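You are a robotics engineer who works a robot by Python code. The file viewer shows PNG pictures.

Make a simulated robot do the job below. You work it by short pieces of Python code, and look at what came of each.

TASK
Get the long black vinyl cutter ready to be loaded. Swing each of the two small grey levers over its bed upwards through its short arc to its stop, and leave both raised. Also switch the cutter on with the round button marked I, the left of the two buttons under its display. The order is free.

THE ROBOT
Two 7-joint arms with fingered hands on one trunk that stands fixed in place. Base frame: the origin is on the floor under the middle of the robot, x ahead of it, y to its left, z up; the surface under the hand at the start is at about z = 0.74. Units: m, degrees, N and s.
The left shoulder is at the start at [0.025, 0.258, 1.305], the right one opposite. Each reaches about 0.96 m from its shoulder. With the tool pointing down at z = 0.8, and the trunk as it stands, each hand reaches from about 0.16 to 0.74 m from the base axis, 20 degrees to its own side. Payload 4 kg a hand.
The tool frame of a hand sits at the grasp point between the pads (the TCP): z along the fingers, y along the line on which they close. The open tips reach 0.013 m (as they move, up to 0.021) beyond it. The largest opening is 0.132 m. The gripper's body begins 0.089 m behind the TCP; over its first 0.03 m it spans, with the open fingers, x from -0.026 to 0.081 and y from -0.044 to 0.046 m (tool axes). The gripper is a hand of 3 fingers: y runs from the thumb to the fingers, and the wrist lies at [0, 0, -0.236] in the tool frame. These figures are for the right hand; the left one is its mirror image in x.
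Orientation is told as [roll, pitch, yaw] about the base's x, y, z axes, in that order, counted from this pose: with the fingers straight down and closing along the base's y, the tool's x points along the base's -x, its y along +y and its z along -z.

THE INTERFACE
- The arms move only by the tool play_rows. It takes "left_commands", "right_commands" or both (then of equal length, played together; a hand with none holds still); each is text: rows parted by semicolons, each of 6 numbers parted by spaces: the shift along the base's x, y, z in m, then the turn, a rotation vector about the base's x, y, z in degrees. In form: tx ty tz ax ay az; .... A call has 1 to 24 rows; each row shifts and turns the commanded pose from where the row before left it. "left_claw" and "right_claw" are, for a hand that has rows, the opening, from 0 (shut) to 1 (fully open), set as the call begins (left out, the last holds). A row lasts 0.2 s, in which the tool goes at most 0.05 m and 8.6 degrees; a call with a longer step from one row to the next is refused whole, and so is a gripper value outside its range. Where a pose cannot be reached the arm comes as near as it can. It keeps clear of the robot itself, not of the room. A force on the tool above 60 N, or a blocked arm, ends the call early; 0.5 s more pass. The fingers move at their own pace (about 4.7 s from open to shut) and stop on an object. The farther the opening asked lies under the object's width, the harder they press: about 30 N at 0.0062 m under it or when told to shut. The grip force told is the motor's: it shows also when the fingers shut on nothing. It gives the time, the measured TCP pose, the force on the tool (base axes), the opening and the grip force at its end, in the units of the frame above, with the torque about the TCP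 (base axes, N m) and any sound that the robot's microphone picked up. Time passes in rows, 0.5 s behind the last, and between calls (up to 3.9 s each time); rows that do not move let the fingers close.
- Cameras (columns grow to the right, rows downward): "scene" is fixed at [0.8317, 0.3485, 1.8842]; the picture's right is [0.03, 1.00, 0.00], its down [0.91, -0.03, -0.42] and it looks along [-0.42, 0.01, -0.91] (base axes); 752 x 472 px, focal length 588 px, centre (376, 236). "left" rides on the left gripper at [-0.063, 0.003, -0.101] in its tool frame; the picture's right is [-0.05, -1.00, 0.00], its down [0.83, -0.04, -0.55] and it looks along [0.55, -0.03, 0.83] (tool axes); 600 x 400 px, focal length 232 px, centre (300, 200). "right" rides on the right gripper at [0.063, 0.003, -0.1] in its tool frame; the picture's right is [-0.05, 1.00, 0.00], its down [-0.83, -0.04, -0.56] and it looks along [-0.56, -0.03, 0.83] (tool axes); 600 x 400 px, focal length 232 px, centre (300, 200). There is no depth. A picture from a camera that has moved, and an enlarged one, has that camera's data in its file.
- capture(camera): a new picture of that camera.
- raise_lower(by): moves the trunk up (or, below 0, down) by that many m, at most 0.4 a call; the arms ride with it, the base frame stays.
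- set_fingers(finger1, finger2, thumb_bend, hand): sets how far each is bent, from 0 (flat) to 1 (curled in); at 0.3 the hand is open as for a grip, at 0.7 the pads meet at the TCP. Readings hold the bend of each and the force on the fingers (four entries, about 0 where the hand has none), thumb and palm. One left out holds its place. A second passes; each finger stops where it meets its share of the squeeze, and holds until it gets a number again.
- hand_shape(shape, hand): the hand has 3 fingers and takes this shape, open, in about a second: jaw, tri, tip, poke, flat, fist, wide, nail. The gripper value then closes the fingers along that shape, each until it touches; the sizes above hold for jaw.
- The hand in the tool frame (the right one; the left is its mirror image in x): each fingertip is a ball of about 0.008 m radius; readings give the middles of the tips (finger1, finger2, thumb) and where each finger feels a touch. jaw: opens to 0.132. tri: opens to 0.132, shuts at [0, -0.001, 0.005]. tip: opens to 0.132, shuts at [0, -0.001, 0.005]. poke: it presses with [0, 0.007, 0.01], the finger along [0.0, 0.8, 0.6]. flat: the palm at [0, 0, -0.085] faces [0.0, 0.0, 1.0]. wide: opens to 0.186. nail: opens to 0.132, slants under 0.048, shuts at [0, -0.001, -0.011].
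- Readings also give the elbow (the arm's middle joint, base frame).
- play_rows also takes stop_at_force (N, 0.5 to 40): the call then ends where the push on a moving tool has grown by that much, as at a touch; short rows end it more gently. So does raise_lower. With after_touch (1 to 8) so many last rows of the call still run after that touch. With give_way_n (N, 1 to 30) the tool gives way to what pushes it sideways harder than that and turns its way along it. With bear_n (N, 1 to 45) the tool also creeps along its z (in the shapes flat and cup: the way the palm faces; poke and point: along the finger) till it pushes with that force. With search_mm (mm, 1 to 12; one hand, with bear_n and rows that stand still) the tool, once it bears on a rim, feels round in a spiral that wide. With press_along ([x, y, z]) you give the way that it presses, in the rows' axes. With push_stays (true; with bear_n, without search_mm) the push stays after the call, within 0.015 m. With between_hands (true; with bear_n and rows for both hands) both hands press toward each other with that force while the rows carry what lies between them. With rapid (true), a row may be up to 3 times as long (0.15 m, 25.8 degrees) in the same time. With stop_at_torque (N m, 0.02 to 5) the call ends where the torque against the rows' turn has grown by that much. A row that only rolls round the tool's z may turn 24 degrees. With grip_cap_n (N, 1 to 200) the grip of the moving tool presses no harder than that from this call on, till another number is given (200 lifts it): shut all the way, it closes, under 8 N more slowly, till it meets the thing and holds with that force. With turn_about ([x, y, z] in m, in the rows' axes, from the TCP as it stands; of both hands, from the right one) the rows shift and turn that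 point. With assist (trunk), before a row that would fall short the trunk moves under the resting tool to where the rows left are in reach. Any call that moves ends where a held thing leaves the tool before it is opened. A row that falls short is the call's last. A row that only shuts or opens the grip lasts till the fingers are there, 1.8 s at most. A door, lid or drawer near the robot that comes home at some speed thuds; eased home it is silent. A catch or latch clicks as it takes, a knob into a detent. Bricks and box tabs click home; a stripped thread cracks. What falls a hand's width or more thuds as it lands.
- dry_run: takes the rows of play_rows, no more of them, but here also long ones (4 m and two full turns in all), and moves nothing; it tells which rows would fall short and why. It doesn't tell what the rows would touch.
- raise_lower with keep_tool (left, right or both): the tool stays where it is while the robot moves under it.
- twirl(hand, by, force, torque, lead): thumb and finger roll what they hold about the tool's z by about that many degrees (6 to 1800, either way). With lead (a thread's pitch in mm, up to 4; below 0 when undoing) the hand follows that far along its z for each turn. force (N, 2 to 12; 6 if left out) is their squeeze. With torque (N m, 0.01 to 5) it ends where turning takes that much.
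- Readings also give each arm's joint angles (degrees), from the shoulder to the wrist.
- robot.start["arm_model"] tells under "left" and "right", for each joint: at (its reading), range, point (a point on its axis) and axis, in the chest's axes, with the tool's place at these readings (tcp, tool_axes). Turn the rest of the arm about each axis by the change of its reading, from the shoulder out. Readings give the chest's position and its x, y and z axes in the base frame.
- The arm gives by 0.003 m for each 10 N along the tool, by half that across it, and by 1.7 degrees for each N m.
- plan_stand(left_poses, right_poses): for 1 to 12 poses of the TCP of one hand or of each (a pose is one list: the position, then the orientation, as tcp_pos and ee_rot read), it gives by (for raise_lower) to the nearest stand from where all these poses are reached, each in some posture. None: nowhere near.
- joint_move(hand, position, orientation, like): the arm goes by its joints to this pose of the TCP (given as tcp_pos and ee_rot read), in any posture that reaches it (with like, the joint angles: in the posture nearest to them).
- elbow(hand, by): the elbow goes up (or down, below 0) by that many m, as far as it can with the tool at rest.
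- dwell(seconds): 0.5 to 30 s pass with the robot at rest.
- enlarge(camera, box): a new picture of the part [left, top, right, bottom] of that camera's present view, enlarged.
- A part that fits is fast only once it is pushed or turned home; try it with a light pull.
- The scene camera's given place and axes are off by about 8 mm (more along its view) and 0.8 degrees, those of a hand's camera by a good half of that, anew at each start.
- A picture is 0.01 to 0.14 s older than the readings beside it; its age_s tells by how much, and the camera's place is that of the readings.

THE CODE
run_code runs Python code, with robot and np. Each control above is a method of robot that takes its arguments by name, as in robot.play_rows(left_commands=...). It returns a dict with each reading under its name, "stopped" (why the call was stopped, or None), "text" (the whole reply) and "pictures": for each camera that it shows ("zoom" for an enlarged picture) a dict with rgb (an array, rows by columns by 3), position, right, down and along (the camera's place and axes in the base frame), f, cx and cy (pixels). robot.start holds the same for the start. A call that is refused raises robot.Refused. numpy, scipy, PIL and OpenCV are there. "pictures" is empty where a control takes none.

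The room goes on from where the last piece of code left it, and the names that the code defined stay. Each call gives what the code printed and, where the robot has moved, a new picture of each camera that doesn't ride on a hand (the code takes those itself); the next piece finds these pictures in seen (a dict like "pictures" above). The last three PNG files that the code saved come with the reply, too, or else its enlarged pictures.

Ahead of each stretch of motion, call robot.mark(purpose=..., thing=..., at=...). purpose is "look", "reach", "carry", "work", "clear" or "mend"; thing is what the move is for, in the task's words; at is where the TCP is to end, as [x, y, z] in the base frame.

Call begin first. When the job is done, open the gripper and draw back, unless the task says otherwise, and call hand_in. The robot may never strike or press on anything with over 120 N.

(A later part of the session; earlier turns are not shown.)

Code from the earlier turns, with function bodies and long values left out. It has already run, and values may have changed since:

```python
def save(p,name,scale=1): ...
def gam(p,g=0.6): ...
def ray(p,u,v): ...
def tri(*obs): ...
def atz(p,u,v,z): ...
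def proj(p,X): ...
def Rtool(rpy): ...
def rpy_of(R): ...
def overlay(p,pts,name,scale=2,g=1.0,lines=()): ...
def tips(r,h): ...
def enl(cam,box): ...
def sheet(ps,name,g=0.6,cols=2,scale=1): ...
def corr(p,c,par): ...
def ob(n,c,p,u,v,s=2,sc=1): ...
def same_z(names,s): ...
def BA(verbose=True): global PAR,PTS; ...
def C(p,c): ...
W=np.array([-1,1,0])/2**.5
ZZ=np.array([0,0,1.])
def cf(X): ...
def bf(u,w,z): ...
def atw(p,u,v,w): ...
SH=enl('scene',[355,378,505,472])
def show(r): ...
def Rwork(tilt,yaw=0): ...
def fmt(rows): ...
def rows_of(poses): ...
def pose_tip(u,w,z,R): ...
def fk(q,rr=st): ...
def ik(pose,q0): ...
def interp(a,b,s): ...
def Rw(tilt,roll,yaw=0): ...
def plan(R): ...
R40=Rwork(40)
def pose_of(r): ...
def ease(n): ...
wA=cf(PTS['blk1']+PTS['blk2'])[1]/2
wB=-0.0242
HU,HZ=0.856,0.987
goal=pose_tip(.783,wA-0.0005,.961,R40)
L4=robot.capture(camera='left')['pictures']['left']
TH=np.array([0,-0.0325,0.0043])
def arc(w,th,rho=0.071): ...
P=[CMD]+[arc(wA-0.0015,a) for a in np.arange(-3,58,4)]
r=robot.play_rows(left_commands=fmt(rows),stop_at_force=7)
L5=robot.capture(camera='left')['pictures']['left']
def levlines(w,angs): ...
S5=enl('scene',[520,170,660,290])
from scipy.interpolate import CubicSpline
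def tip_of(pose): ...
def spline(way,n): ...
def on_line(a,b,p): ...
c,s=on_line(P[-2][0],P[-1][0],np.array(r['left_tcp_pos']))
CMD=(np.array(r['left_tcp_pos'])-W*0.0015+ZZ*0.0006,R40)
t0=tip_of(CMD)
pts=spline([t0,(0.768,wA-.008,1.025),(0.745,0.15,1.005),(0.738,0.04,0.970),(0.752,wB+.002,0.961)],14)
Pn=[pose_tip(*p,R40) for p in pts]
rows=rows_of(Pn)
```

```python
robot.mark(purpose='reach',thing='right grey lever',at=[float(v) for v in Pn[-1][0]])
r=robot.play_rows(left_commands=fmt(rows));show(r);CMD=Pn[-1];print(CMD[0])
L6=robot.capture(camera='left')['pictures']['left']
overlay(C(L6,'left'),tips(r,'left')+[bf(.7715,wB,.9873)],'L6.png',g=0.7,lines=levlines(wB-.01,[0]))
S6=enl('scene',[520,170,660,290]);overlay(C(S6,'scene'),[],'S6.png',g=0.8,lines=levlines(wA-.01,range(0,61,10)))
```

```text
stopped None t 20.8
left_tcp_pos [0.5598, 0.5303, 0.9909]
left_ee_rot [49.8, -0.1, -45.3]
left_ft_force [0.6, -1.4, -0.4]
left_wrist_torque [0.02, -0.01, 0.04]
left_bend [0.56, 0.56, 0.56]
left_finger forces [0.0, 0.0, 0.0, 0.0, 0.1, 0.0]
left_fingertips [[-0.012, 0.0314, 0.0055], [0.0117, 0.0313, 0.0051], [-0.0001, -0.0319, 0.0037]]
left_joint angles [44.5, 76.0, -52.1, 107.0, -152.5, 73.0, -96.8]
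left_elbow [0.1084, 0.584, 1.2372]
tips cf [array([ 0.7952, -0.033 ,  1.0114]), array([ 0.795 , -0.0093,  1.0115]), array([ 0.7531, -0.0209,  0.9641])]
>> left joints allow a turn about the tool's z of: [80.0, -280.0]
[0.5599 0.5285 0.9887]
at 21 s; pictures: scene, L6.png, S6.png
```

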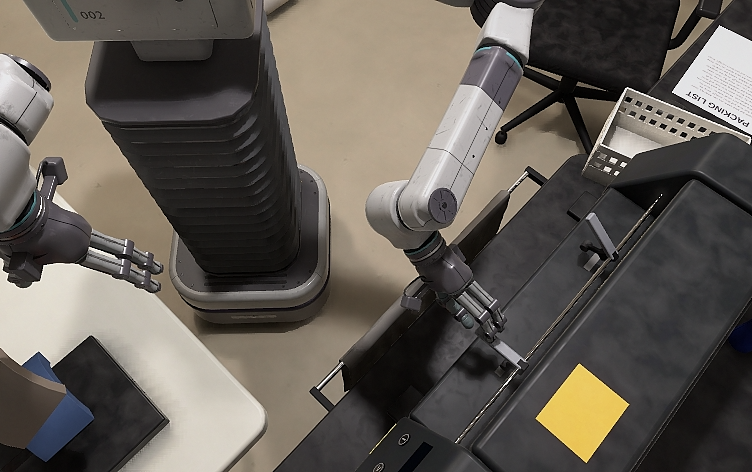

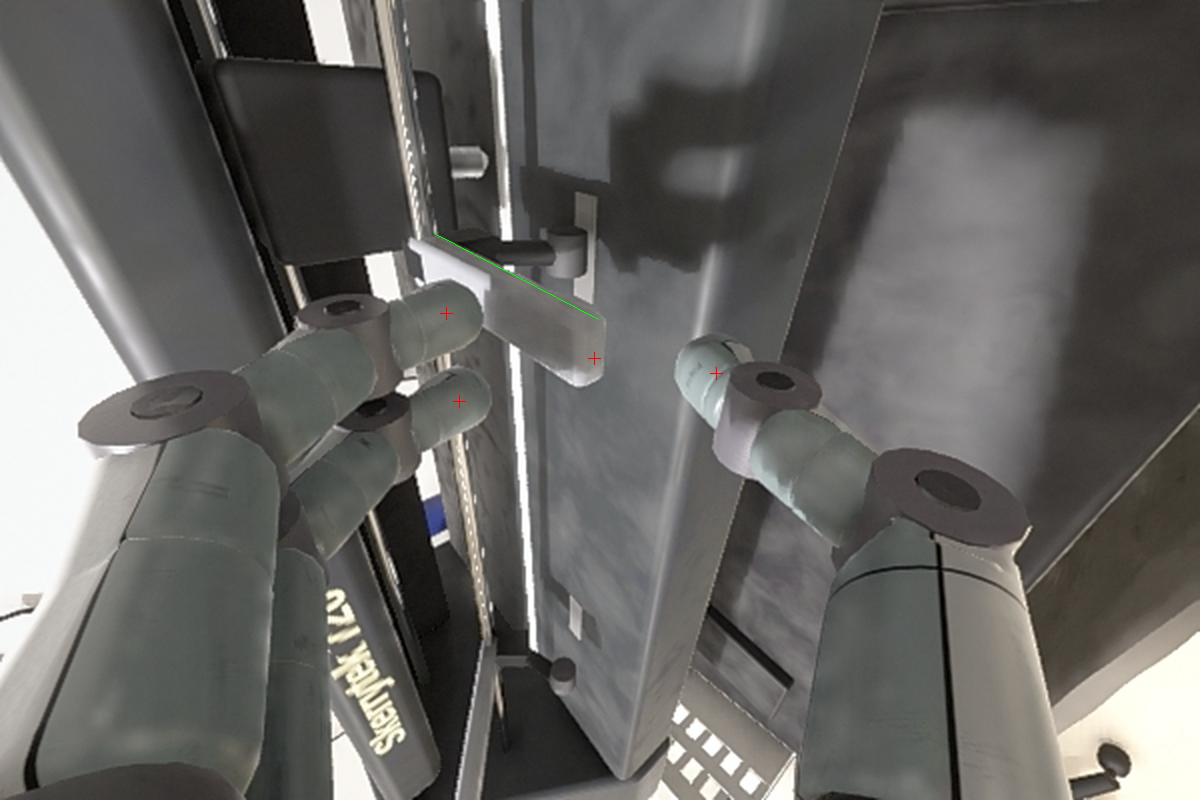

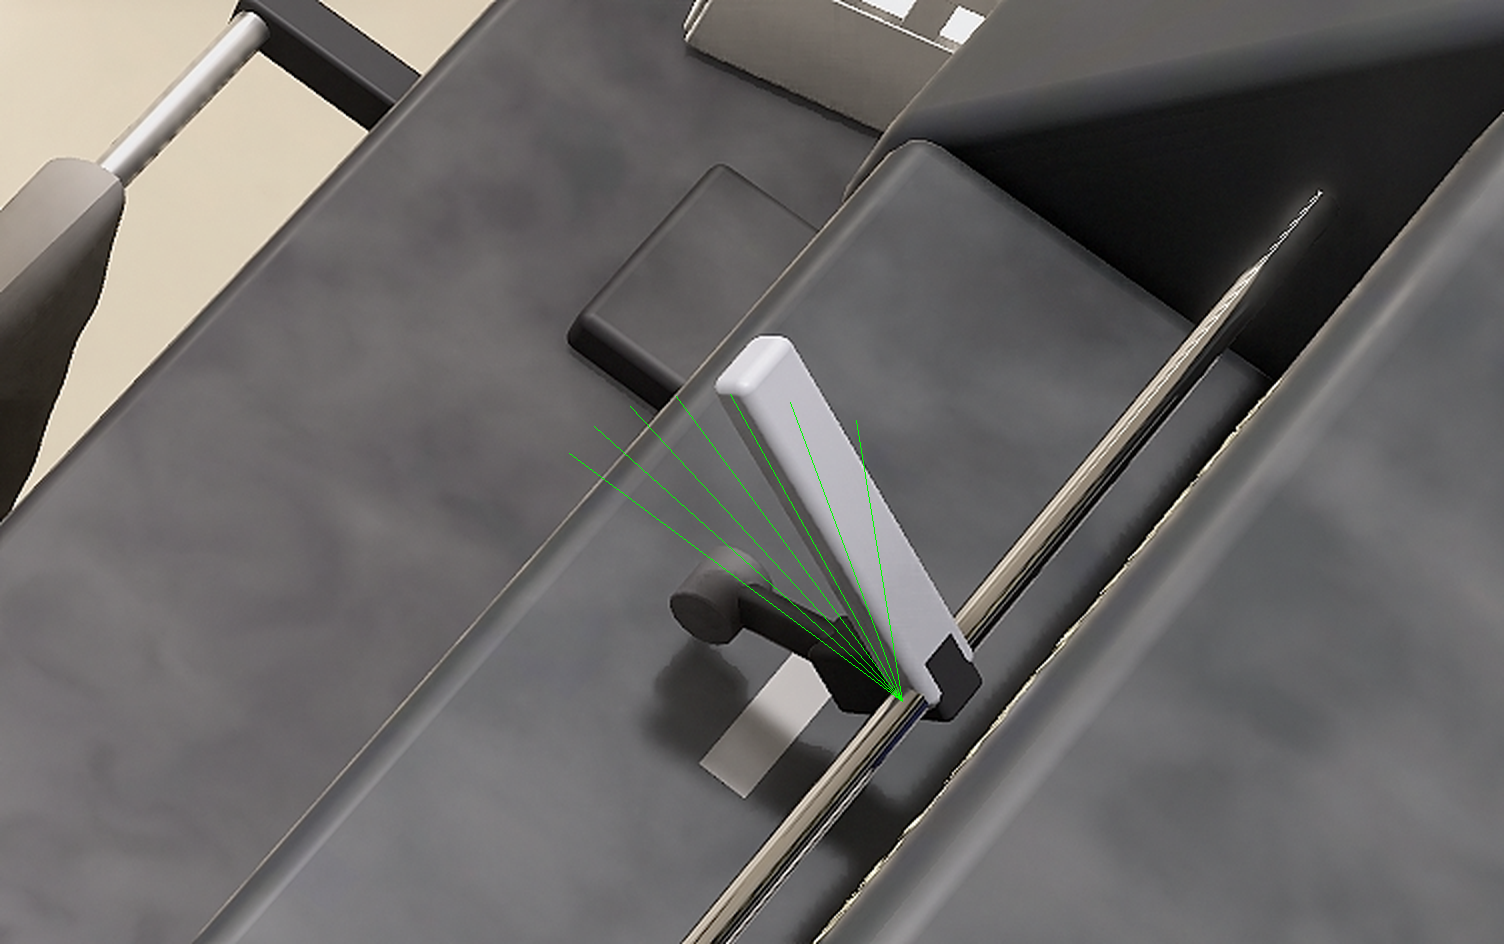

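```python
CMD=(np.array(r['left_tcp_pos']),R40)
P=[CMD,pose_tip(.761,wB+.002,.9628,R40),pose_tip(.769,wB+.001,.9628,R40),pose_tip(.777,wB,.963,R40),pose_tip(.783,wB,.965,R40)]+[arc(wB,a) for a in np.arange(-3,62,4)]
rows=rows_of(P)
print(robot.dry_run(left_commands=fmt(rows))['text'])
robot.mark(purpose='work',thing='right grey lever',at=[float(v) for v in arc(wB,45)[0]])
r=robot.play_rows(left_commands=fmt(rows),stop_at_force=9);show(r)
L7=robot.capture(camera='left')['pictures']['left']
overlay(C(L7,'left'),tips(r,'left'),'L7.png',g=0.7,lines=levlines(wB-.01,range(0,61,10)))
S7=enl('scene',[430,275,570,395]);overlay(C(S7,'scene'),[],'S7.png',g=0.8,lines=levlines(wB-.01,range(0,61,10)))
```

```text
every row is in reach
left fingertips at the last pose, as now bent (base frame): [[0.628, 0.576, 1.09], [0.611, 0.593, 1.09], [0.59, 0.555, 1.043]]
stopped stopped in row 21 (left hand): the force on the tool changed by as much as was asked; the commanded pose now lies on the row's line, as far along as the tool got t 25.8
left_tcp_pos [0.5938, 0.5586, 1.0548]
left_ee_rot [49.1, 0.3, -45.3]
left_ft_force [-3.1, -3.2, -8.5]
left_wrist_torque [-0.01, -0.05, -0.02]
left_bend [0.56, 0.56, 0.54]
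left_finger forces [0.0, 0.0, 0.0, 0.0, 9.8, 0.1]
left_fingertips [[-0.012, 0.0314, 0.0055], [0.0117, 0.0313, 0.0051], [0.0001, -0.0359, 0.0049]]
left_joint angles [50.4, 75.5, -48.2, 101.0, -145.6, 73.9, -108.0]
left_elbow [0.1199, 0.58, 1.2487]
tips cf [array([ 0.8395, -0.0371,  1.0749]), array([ 0.8393, -0.0134,  1.0752]), array([ 0.7951, -0.0245,  1.0245])]
>> left_touch: [-, -, [0.0, -0.0303, 0.0045]]
>> left joints allow a turn about the tool's z of: [60.0, -300.0]
>> stopped in row 21 (left hand): the force on the tool changed by as much as was asked; the commanded pose now lies on the row's line, as far along as the tool got
at 26 s; pictures: scene, L7.png, S7.png
```

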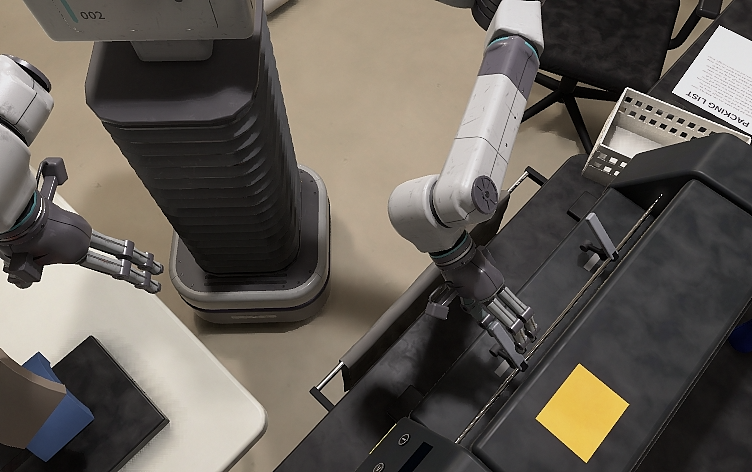

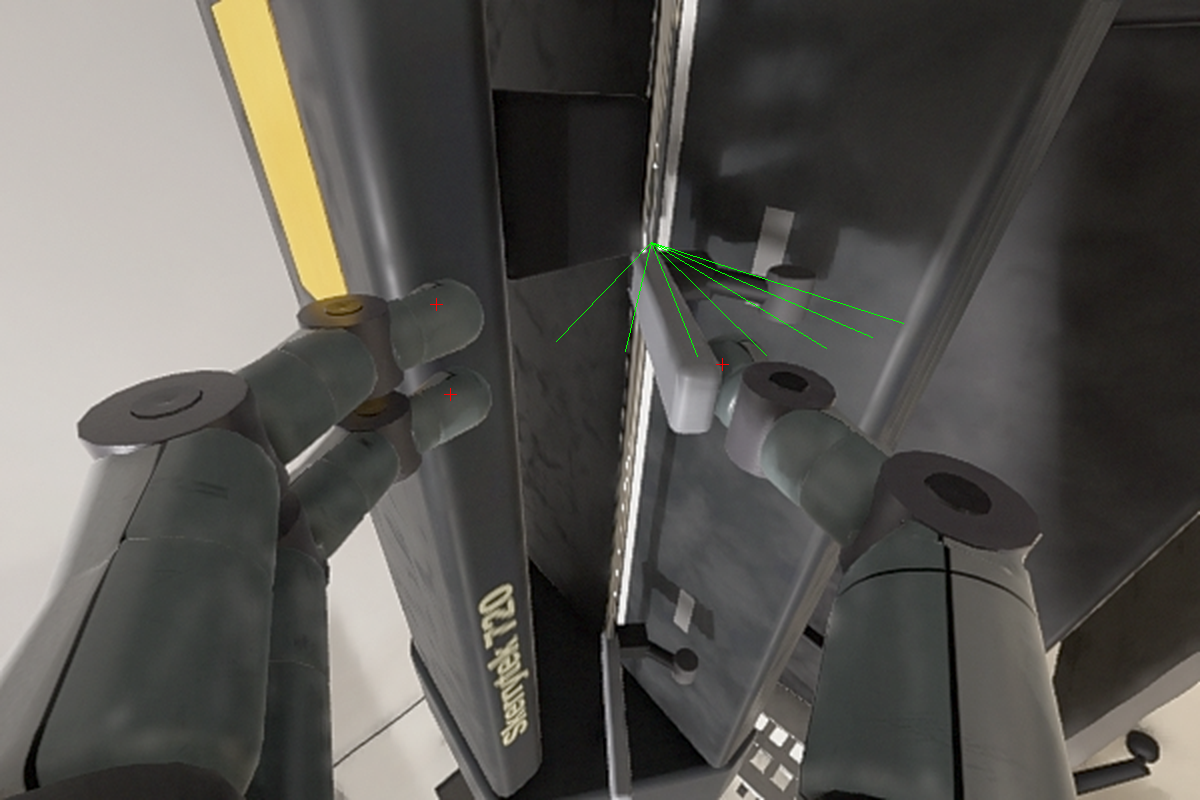

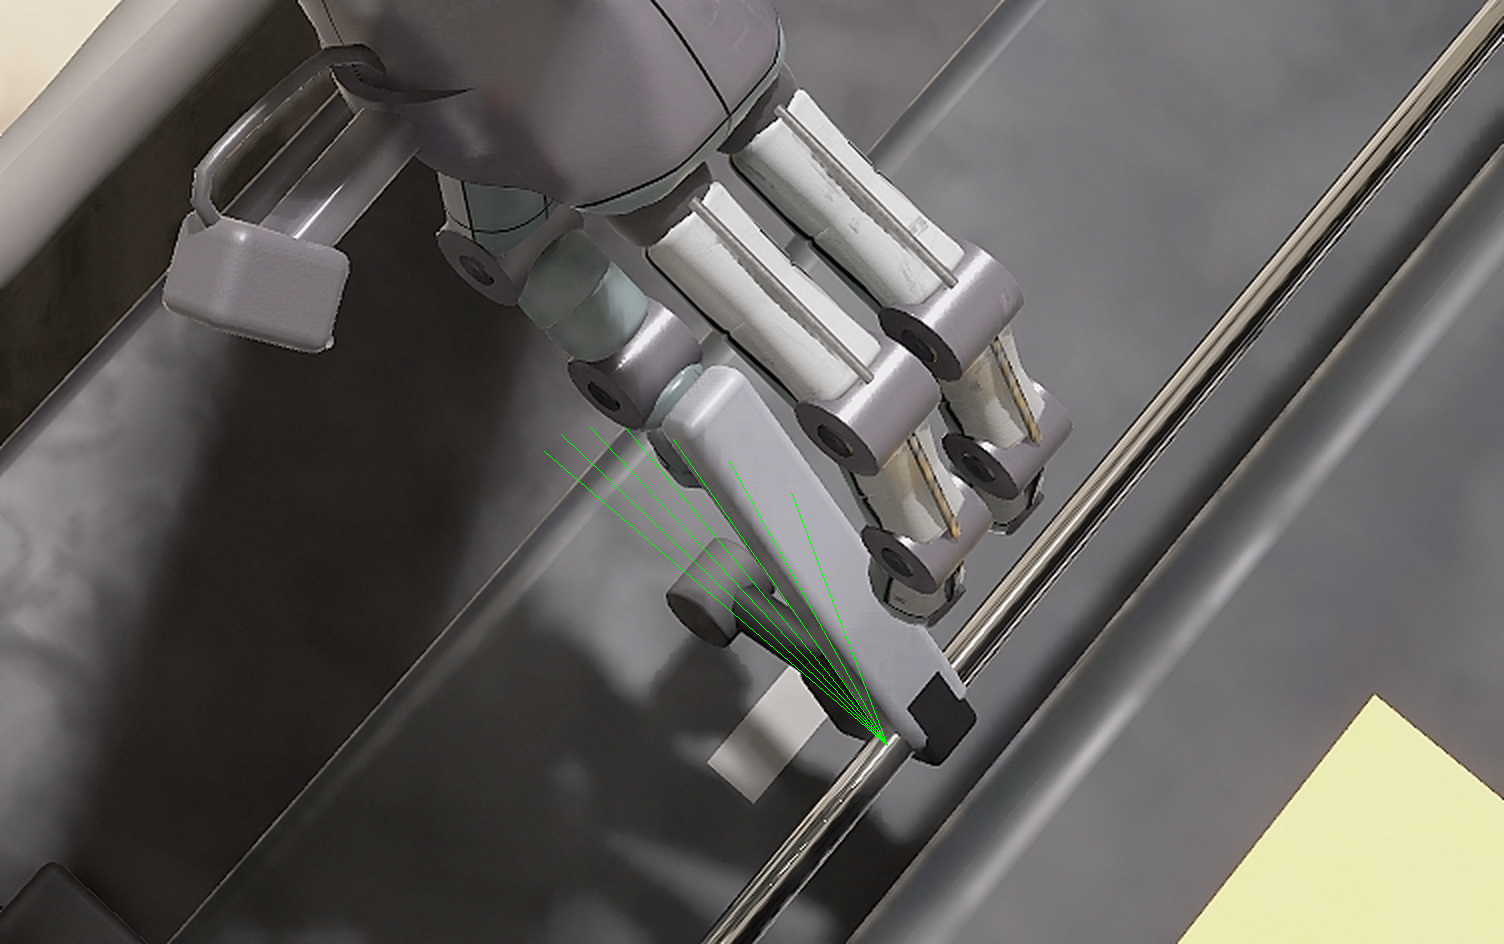

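```python
CMD=(np.array(r['left_tcp_pos'])+ZZ*0.003-W*0.0005,R40)
TH=np.array([0,-0.0745,0.0042]);R25=Rwork(24)
BT=np.array([0.7967,-0.2253,0.973]);NB=np.array([-0.868,0,0.497])
goal=pose_tip(*(BT+0.036*NB),R25)
c0=cf(CMD[0]);n=16
pts=spline([c0,(0.796,-0.036,1.056),(0.780,-0.12,1.060),cf(goal[0])],n)
Pn=[(bf(*p),interp(CMD,goal,s)[1]) for p,s in zip(pts,ease(n))];rows=rows_of(Pn)
d=robot.dry_run(left_commands=fmt(rows+rows_of([goal,pose_tip(*(BT-0.003*NB),R25)])))['text'];print(d);print(pts)
if d.startswith('every row'):
    robot.mark(purpose='reach',thing='round button marked I',at=[float(v) for v in goal[0]])
    r=robot.play_rows(left_commands=fmt(rows),left_claw=1.0);show(r);CMD=goal;print(goal[0],rpy_of(R25))
    L8=robot.capture(camera='left')['pictures']['left']
    overlay(C(L8,'left'),tips(r,'left')+[bf(*BT)],'L8.png',g=0.7)
    u,v=proj(C(L8,'left'),bf(*BT));u=int(u);v=int(v)
    LZ8=enl('left',[u-75,v-60,u+75,v+40]);save(gam(LZ8,0.7),'LZ8.png',2)
    S8=enl('scene',[330,378,480,472]);overlay(C(S8,'scene'),tips(r,'left'),'S8.png',g=0.7)
```

```text
every row is in reach
left fingertips at the last pose, as now bent (base frame): [[0.764, 0.429, 1.069], [0.747, 0.446, 1.069], [0.736, 0.419, 1.008]]
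[[ 0.8149 -0.0254  1.0578]
 [ 0.8126 -0.0264  1.0576]
 [ 0.8064 -0.0295  1.0569]
 [ 0.7975 -0.0348  1.0561]
 [ 0.7887 -0.0439  1.0557]
 [ 0.7822 -0.0576  1.056 ]
 [ 0.7788 -0.0757  1.057 ]
 [ 0.7784 -0.0969  1.0585]
 [ 0.7799 -0.1193  1.06  ]
 [ 0.7819 -0.1407  1.0609]
 [ 0.784  -0.1605  1.0614]
 [ 0.786  -0.1783  1.0614]
 [ 0.7879 -0.1939  1.0613]
 [ 0.7895 -0.2068  1.0611]
 [ 0.7908 -0.2167  1.0609]
 [ 0.7916 -0.2231  1.0607]
 [ 0.7919 -0.2253  1.0607]]
stopped None t 29.6
left_tcp_pos [0.7192, 0.4009, 1.0614]
left_ee_rot [65.8, -0.2, -45.1]
left_ft_force [0.0, -0.2, 0.5]
left_wrist_torque [-0.03, 0.0, -0.01]
left_bend [0.3, 0.3, 0.27]
left_finger forces [0.0, 0.0, 0.0, 0.1, 0.1, 0.0]
left_fingertips [[-0.0126, 0.0735, 0.0061], [0.0121, 0.0739, 0.0066], [0.0005, -0.0752, 0.0052]]
left_joint angles [81.2, 45.9, -86.2, 86.0, -164.0, 83.6, -87.3]
left_elbow [0.2798, 0.4819, 1.2564]
tips cf [array([ 0.8277, -0.2375,  1.126 ]), array([ 0.8284, -0.2128,  1.1261]), array([ 0.7659, -0.2248,  0.9907])]
>> left joints allow a turn about the tool's z of: [110.0, -260.0]
[0.7193 0.4007 1.0607] [ 66.   0. -45.]
at 30 s; pictures: scene, L8.png, LZ8.png, S8.png
```

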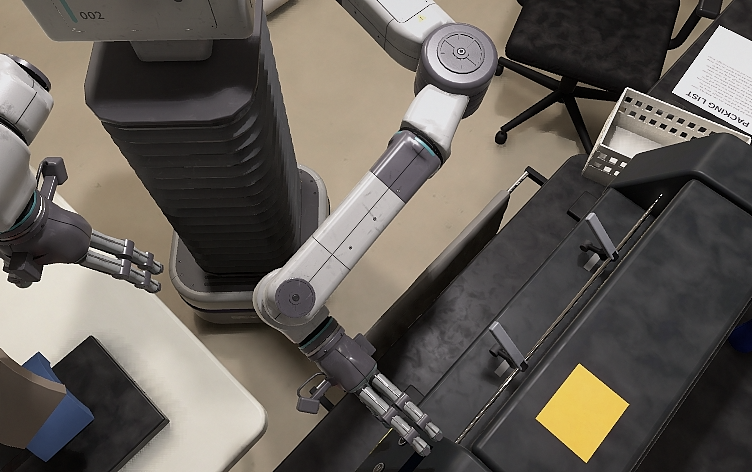

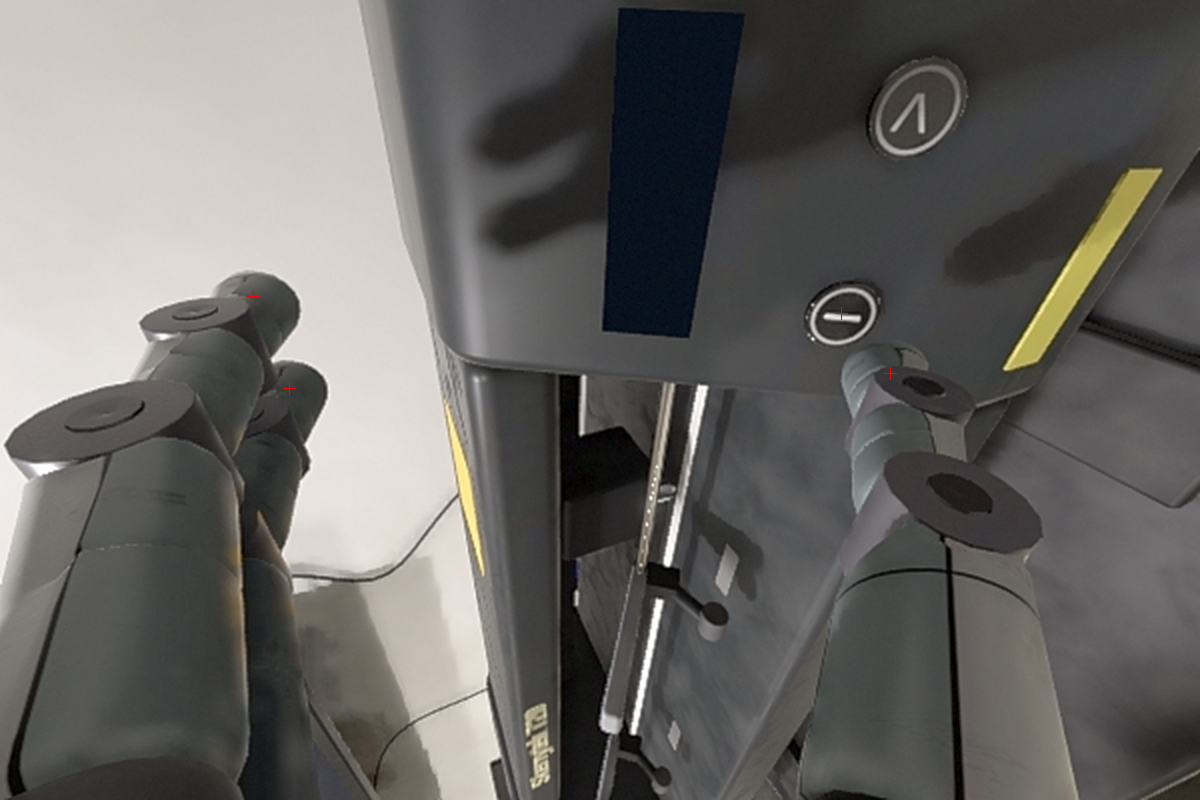

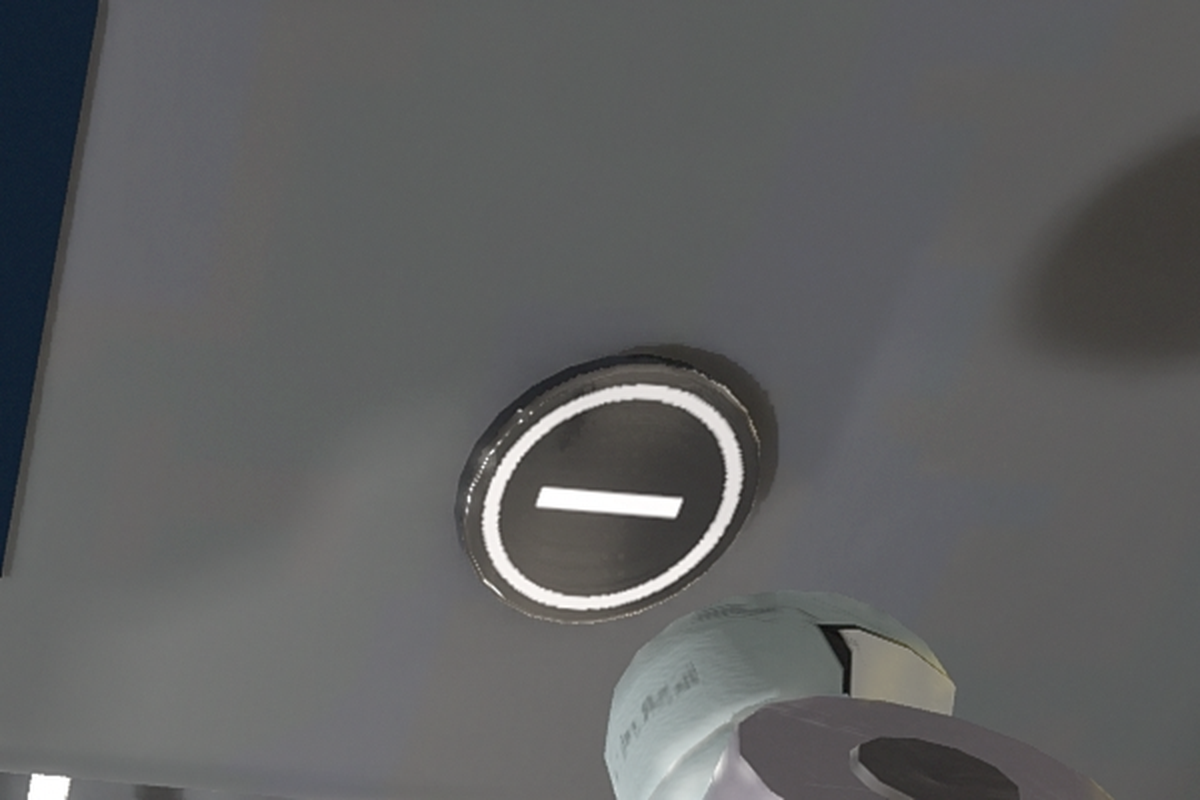

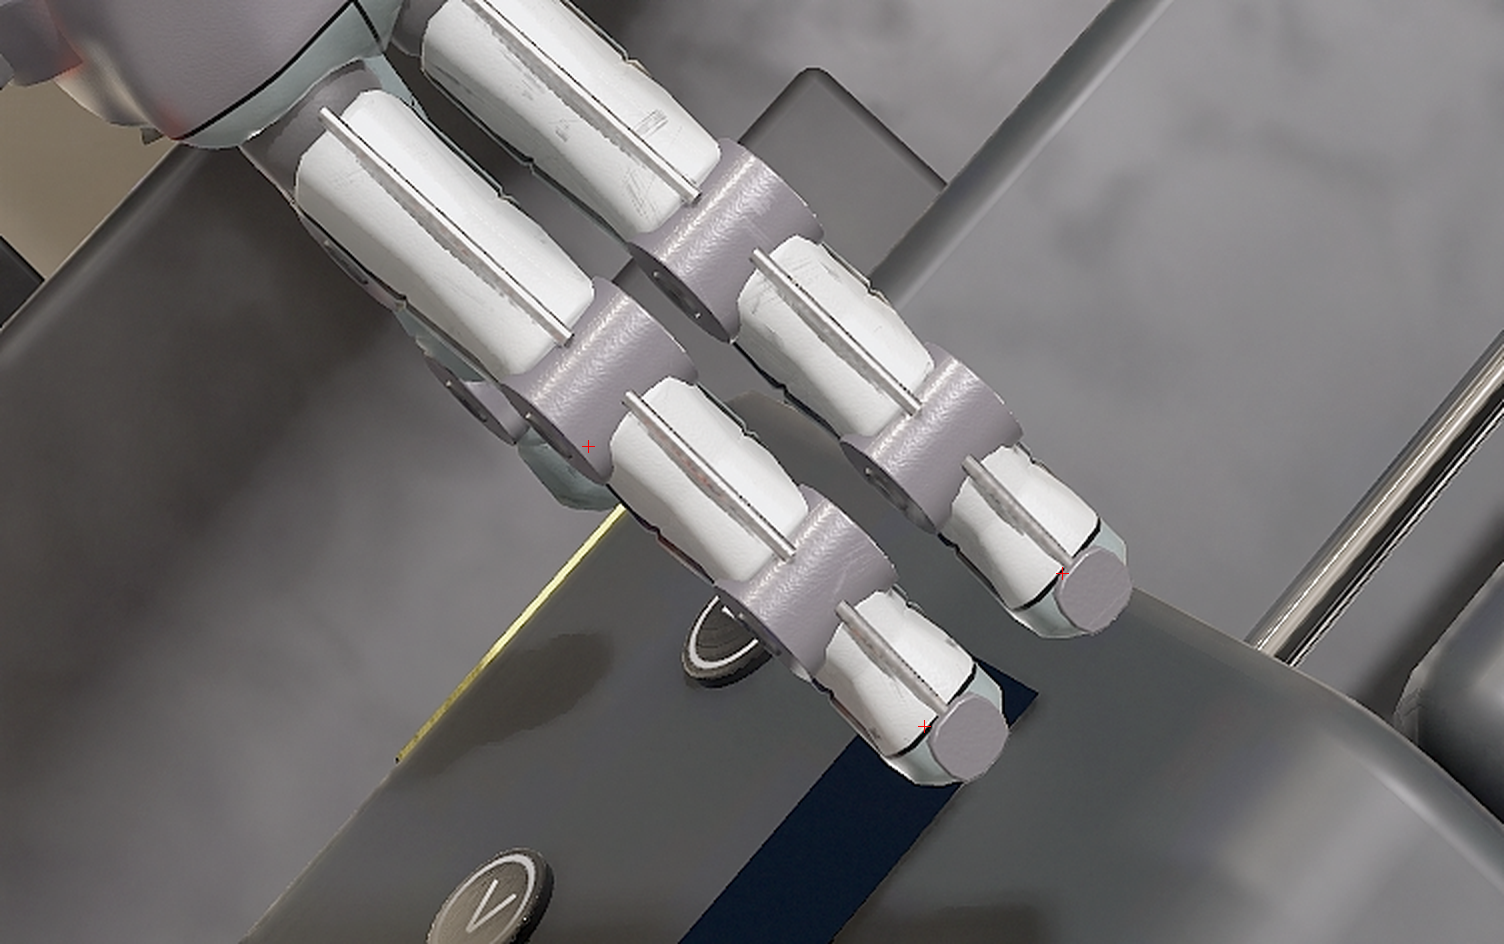

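```python
X,e=tri((C(SH,'scene'),489/2,616/2),(C(LZ8,'left'),609/2,502/2));print(cf(X),e)
BT=(cf(X)+BT)/2
t0=cf(tips(r,'left')[2]);print(t0,BT)
ds=[0.031,0.026,0.021,0.016,0.012,0.009,0.007,0.005,0.003,0.001,-0.001,-0.003,-0.005]
off=t0-(BT+NB*((t0-BT)@NB));print('lateral',off)
pts=[t0]+[BT+NB*d+off*max(0,1-(i+1)/3) for i,d in enumerate(ds)]
rows=[np.r_[bf(*(b-a)),0,0,0] for a,b in zip(pts[:-1],pts[1:])]+[np.r_[bf(*(NB*s)),0,0,0] for s in (0.008,0.012,0.010)]
robot.mark(purpose='work',thing='round button marked I',at=[float(v) for v in pose_tip(*(BT+0.006*NB),R25)[0]])
r=robot.play_rows(left_commands=fmt(rows),stop_at_force=9,after_touch=3);show(r)
L9=robot.capture(camera='left')['pictures']['left']
overlay(C(L9,'left'),tips(r,'left')+[bf(*BT)],'L9.png',g=0.8)
S9=enl('scene',[330,378,480,472]);save(gam(S9,0.8),'S9.png')
```

```text
[ 0.7966 -0.2246  0.9725] [0.0005, 0.0005]
[ 0.7659 -0.2248  0.9907] [ 0.7967 -0.2249  0.9728]
lateral [0.0002 0.0002 0.0002]
stopped None t 34.5
left_tcp_pos [0.7212, 0.4034, 1.0609]
left_ee_rot [65.9, 0.1, -45.1]
left_ft_force [0.8, 0.1, -0.5]
left_wrist_torque [0.01, 0.0, -0.03]
left_bend [0.3, 0.3, 0.31]
left_finger forces [0.1, 0.0, 0.0, 0.1, 0.1, 0.0]
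left_fingertips [[-0.0126, 0.0735, 0.0061], [0.0121, 0.0739, 0.0066], [0.0003, -0.0753, 0.0039]]
left_joint angles [93.0, 43.7, -102.9, 84.0, -155.8, 80.3, -80.4]
left_elbow [0.2911, 0.469, 1.2989]
tips cf [array([ 0.8308, -0.2375,  1.1255]), array([ 0.8314, -0.2128,  1.1257]), array([ 0.768 , -0.2242,  0.9906])]
>> left joints allow a turn about the tool's z of: [110.0, -260.0]
>> a touch in row 13; it went on from row 14
>> heard: click
at 35 s; pictures: scene, L9.png, S9.png
```

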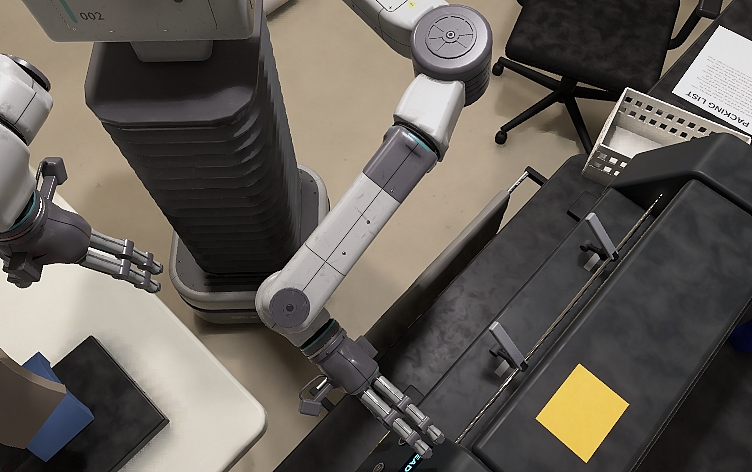

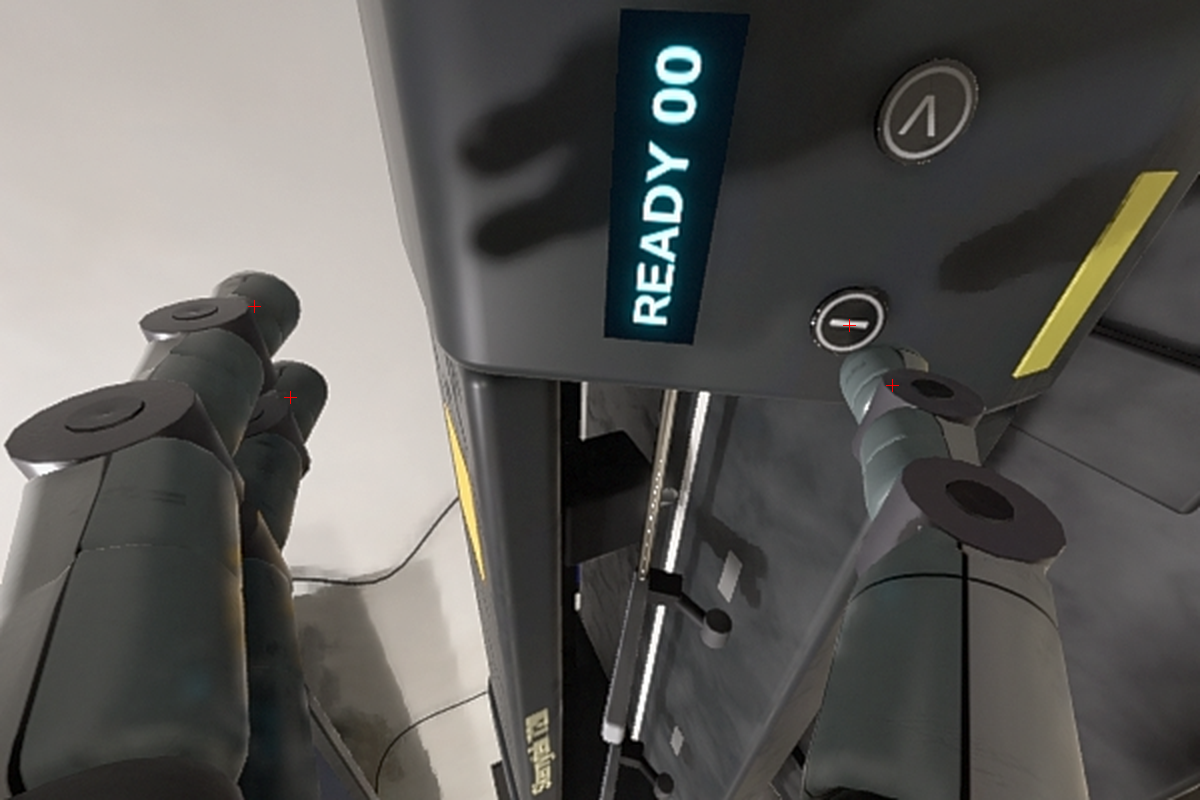

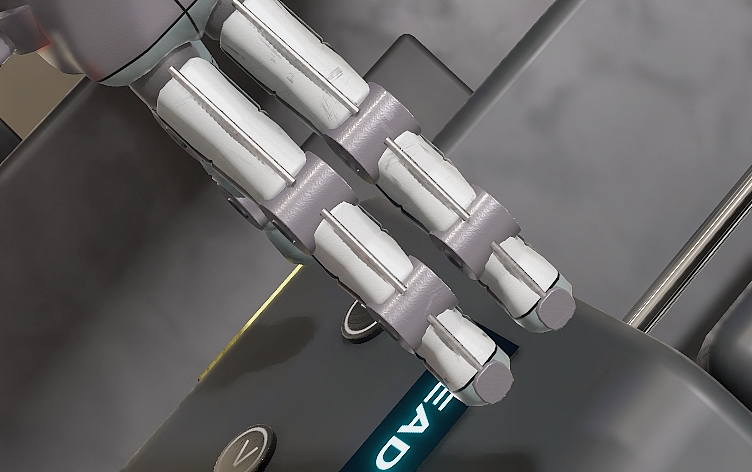

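```python
CMD=(np.array(r['left_tcp_pos']),R25);goal=(bf(0.68,-0.14,1.16),Rwork(45))
rows=rows_of([interp(CMD,goal,s) for s in ease(9)])
d=robot.dry_run(left_commands=fmt(rows))['text'];print(d)
if d.startswith('every row'):
    robot.mark(purpose='clear',thing='vinyl cutter',at=[float(v) for v in goal[0]])
    r=robot.play_rows(left_commands=fmt(rows));show(r);print(r['left_gripper_width'])
    S10=enl('scene',[400,200,700,388]);overlay(C(S10,'scene'),[],'S10.png',g=0.8,lines=levlines(wA-.01,[0,40])+levlines(wB-.01,[0,40]))
    save(gam(robot.capture(camera='left')['pictures']['left'],0.8),'L10.png',2)
    save(gam(enl('scene',[345,382,475,472]),1.0),'S11.png')
```

```text
every row is in reach
left fingertips at the last pose, as now bent (base frame): [[0.629, 0.414, 1.207], [0.612, 0.431, 1.207], [0.545, 0.347, 1.103]]
stopped None t 36.8
left_tcp_pos [0.5814, 0.3829, 1.1594]
left_ee_rot [44.8, -0.2, -45.3]
left_ft_force [0.3, -0.1, -0.1]
left_wrist_torque [0.0, -0.01, 0.01]
left_bend [0.3, 0.3, 0.31]
left_finger forces [0.1, 0.0, 0.0, 0.1, 0.0, 0.1]
left_fingertips [[-0.0126, 0.0735, 0.0061], [0.0121, 0.0739, 0.0066], [0.0003, -0.0753, 0.0039]]
left_joint angles [104.3, 62.0, -93.5, 108.0, -127.8, 93.8, -92.7]
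left_elbow [0.2086, 0.5429, 1.3405]
tips cf [array([ 0.7382, -0.1531,  1.2069]), array([ 0.739 , -0.1284,  1.2067]), array([ 0.6312, -0.14  ,  1.1036])]
>> left joints allow a turn about the tool's z of: [80.0, -290.0]
0.1311
at 37 s; pictures: scene, S10.png, L10.png, S11.png
```

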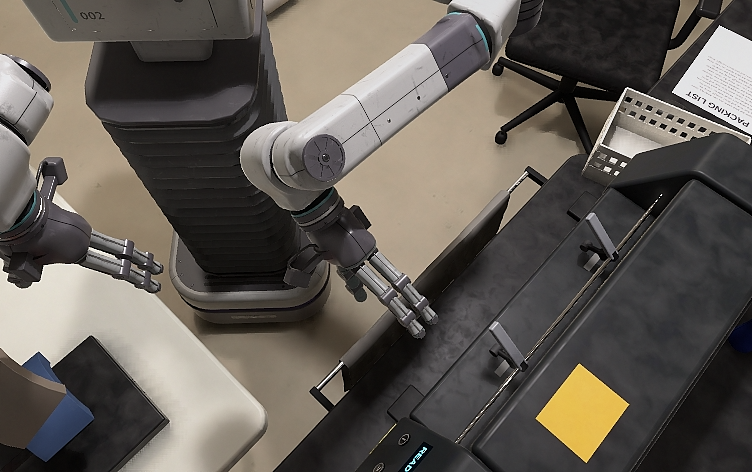

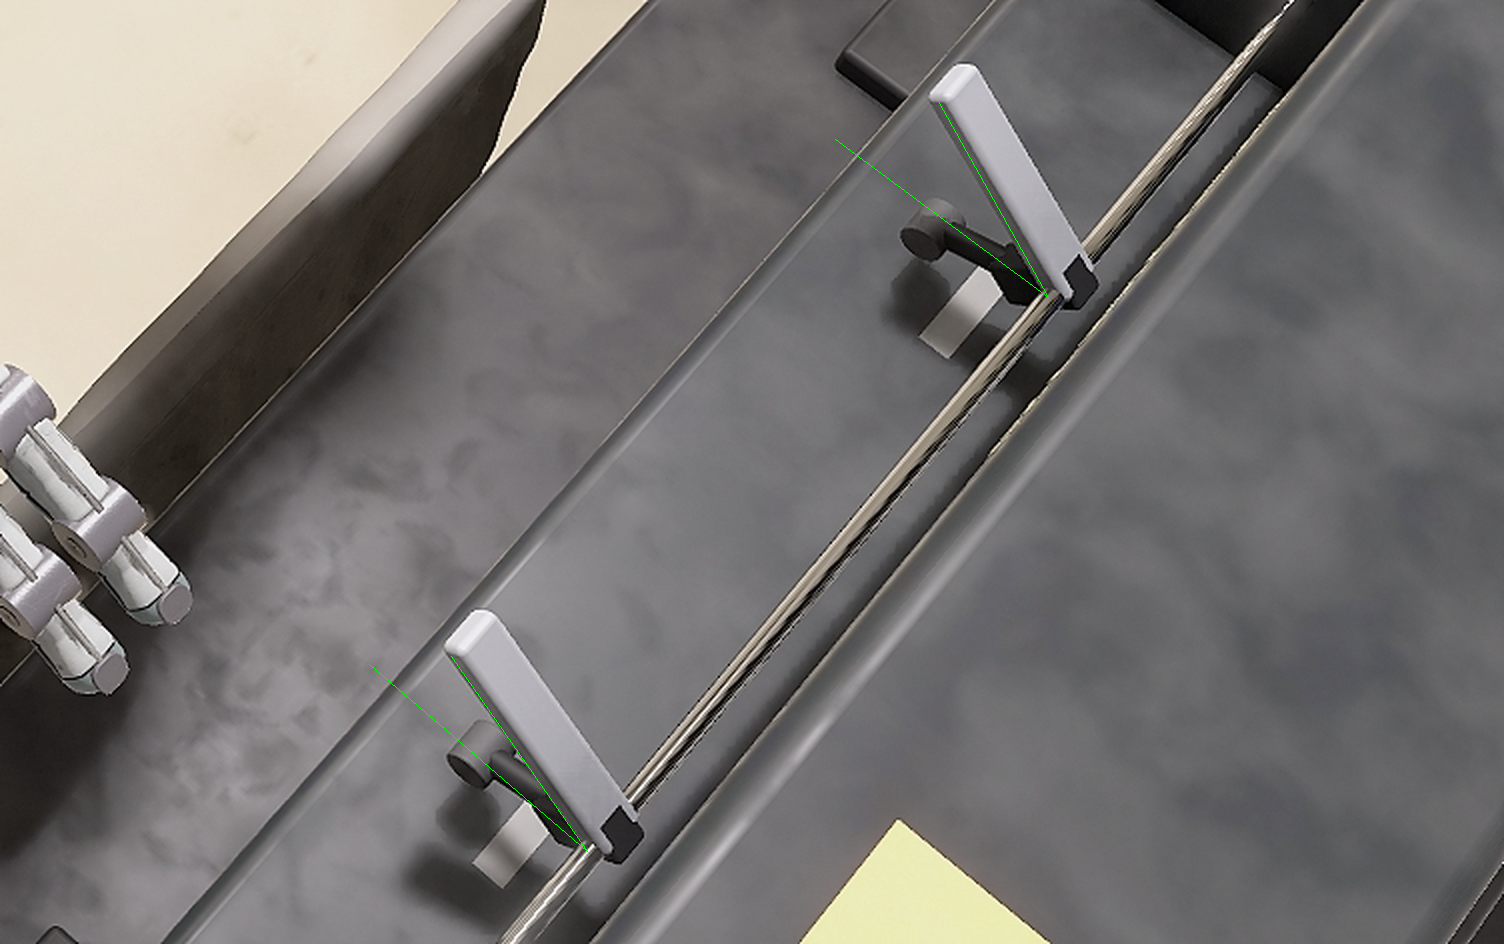

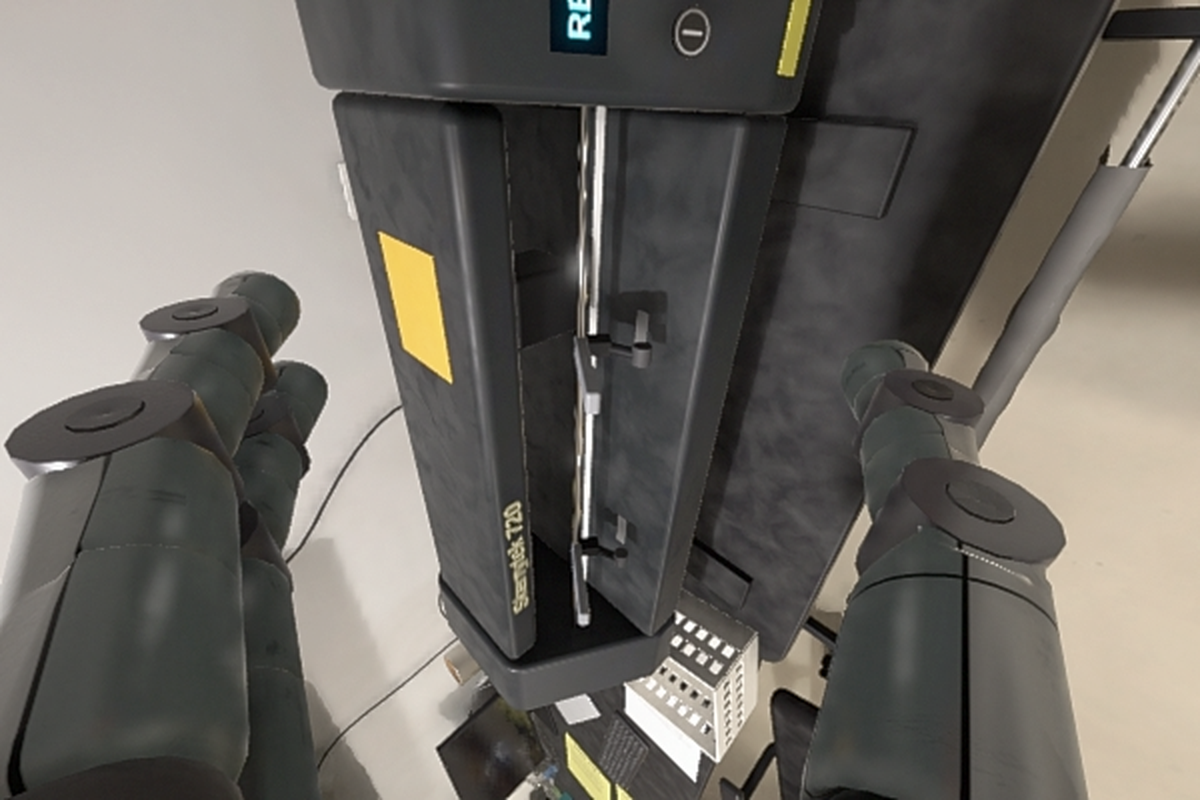

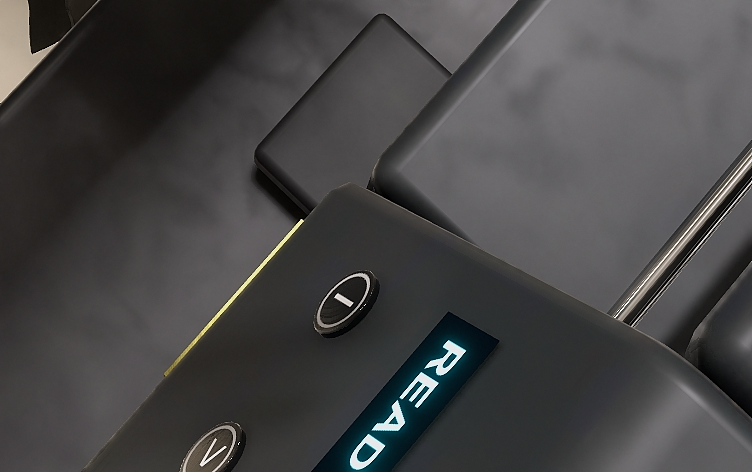

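Request:
hand_in()

```text
Handed in.
```

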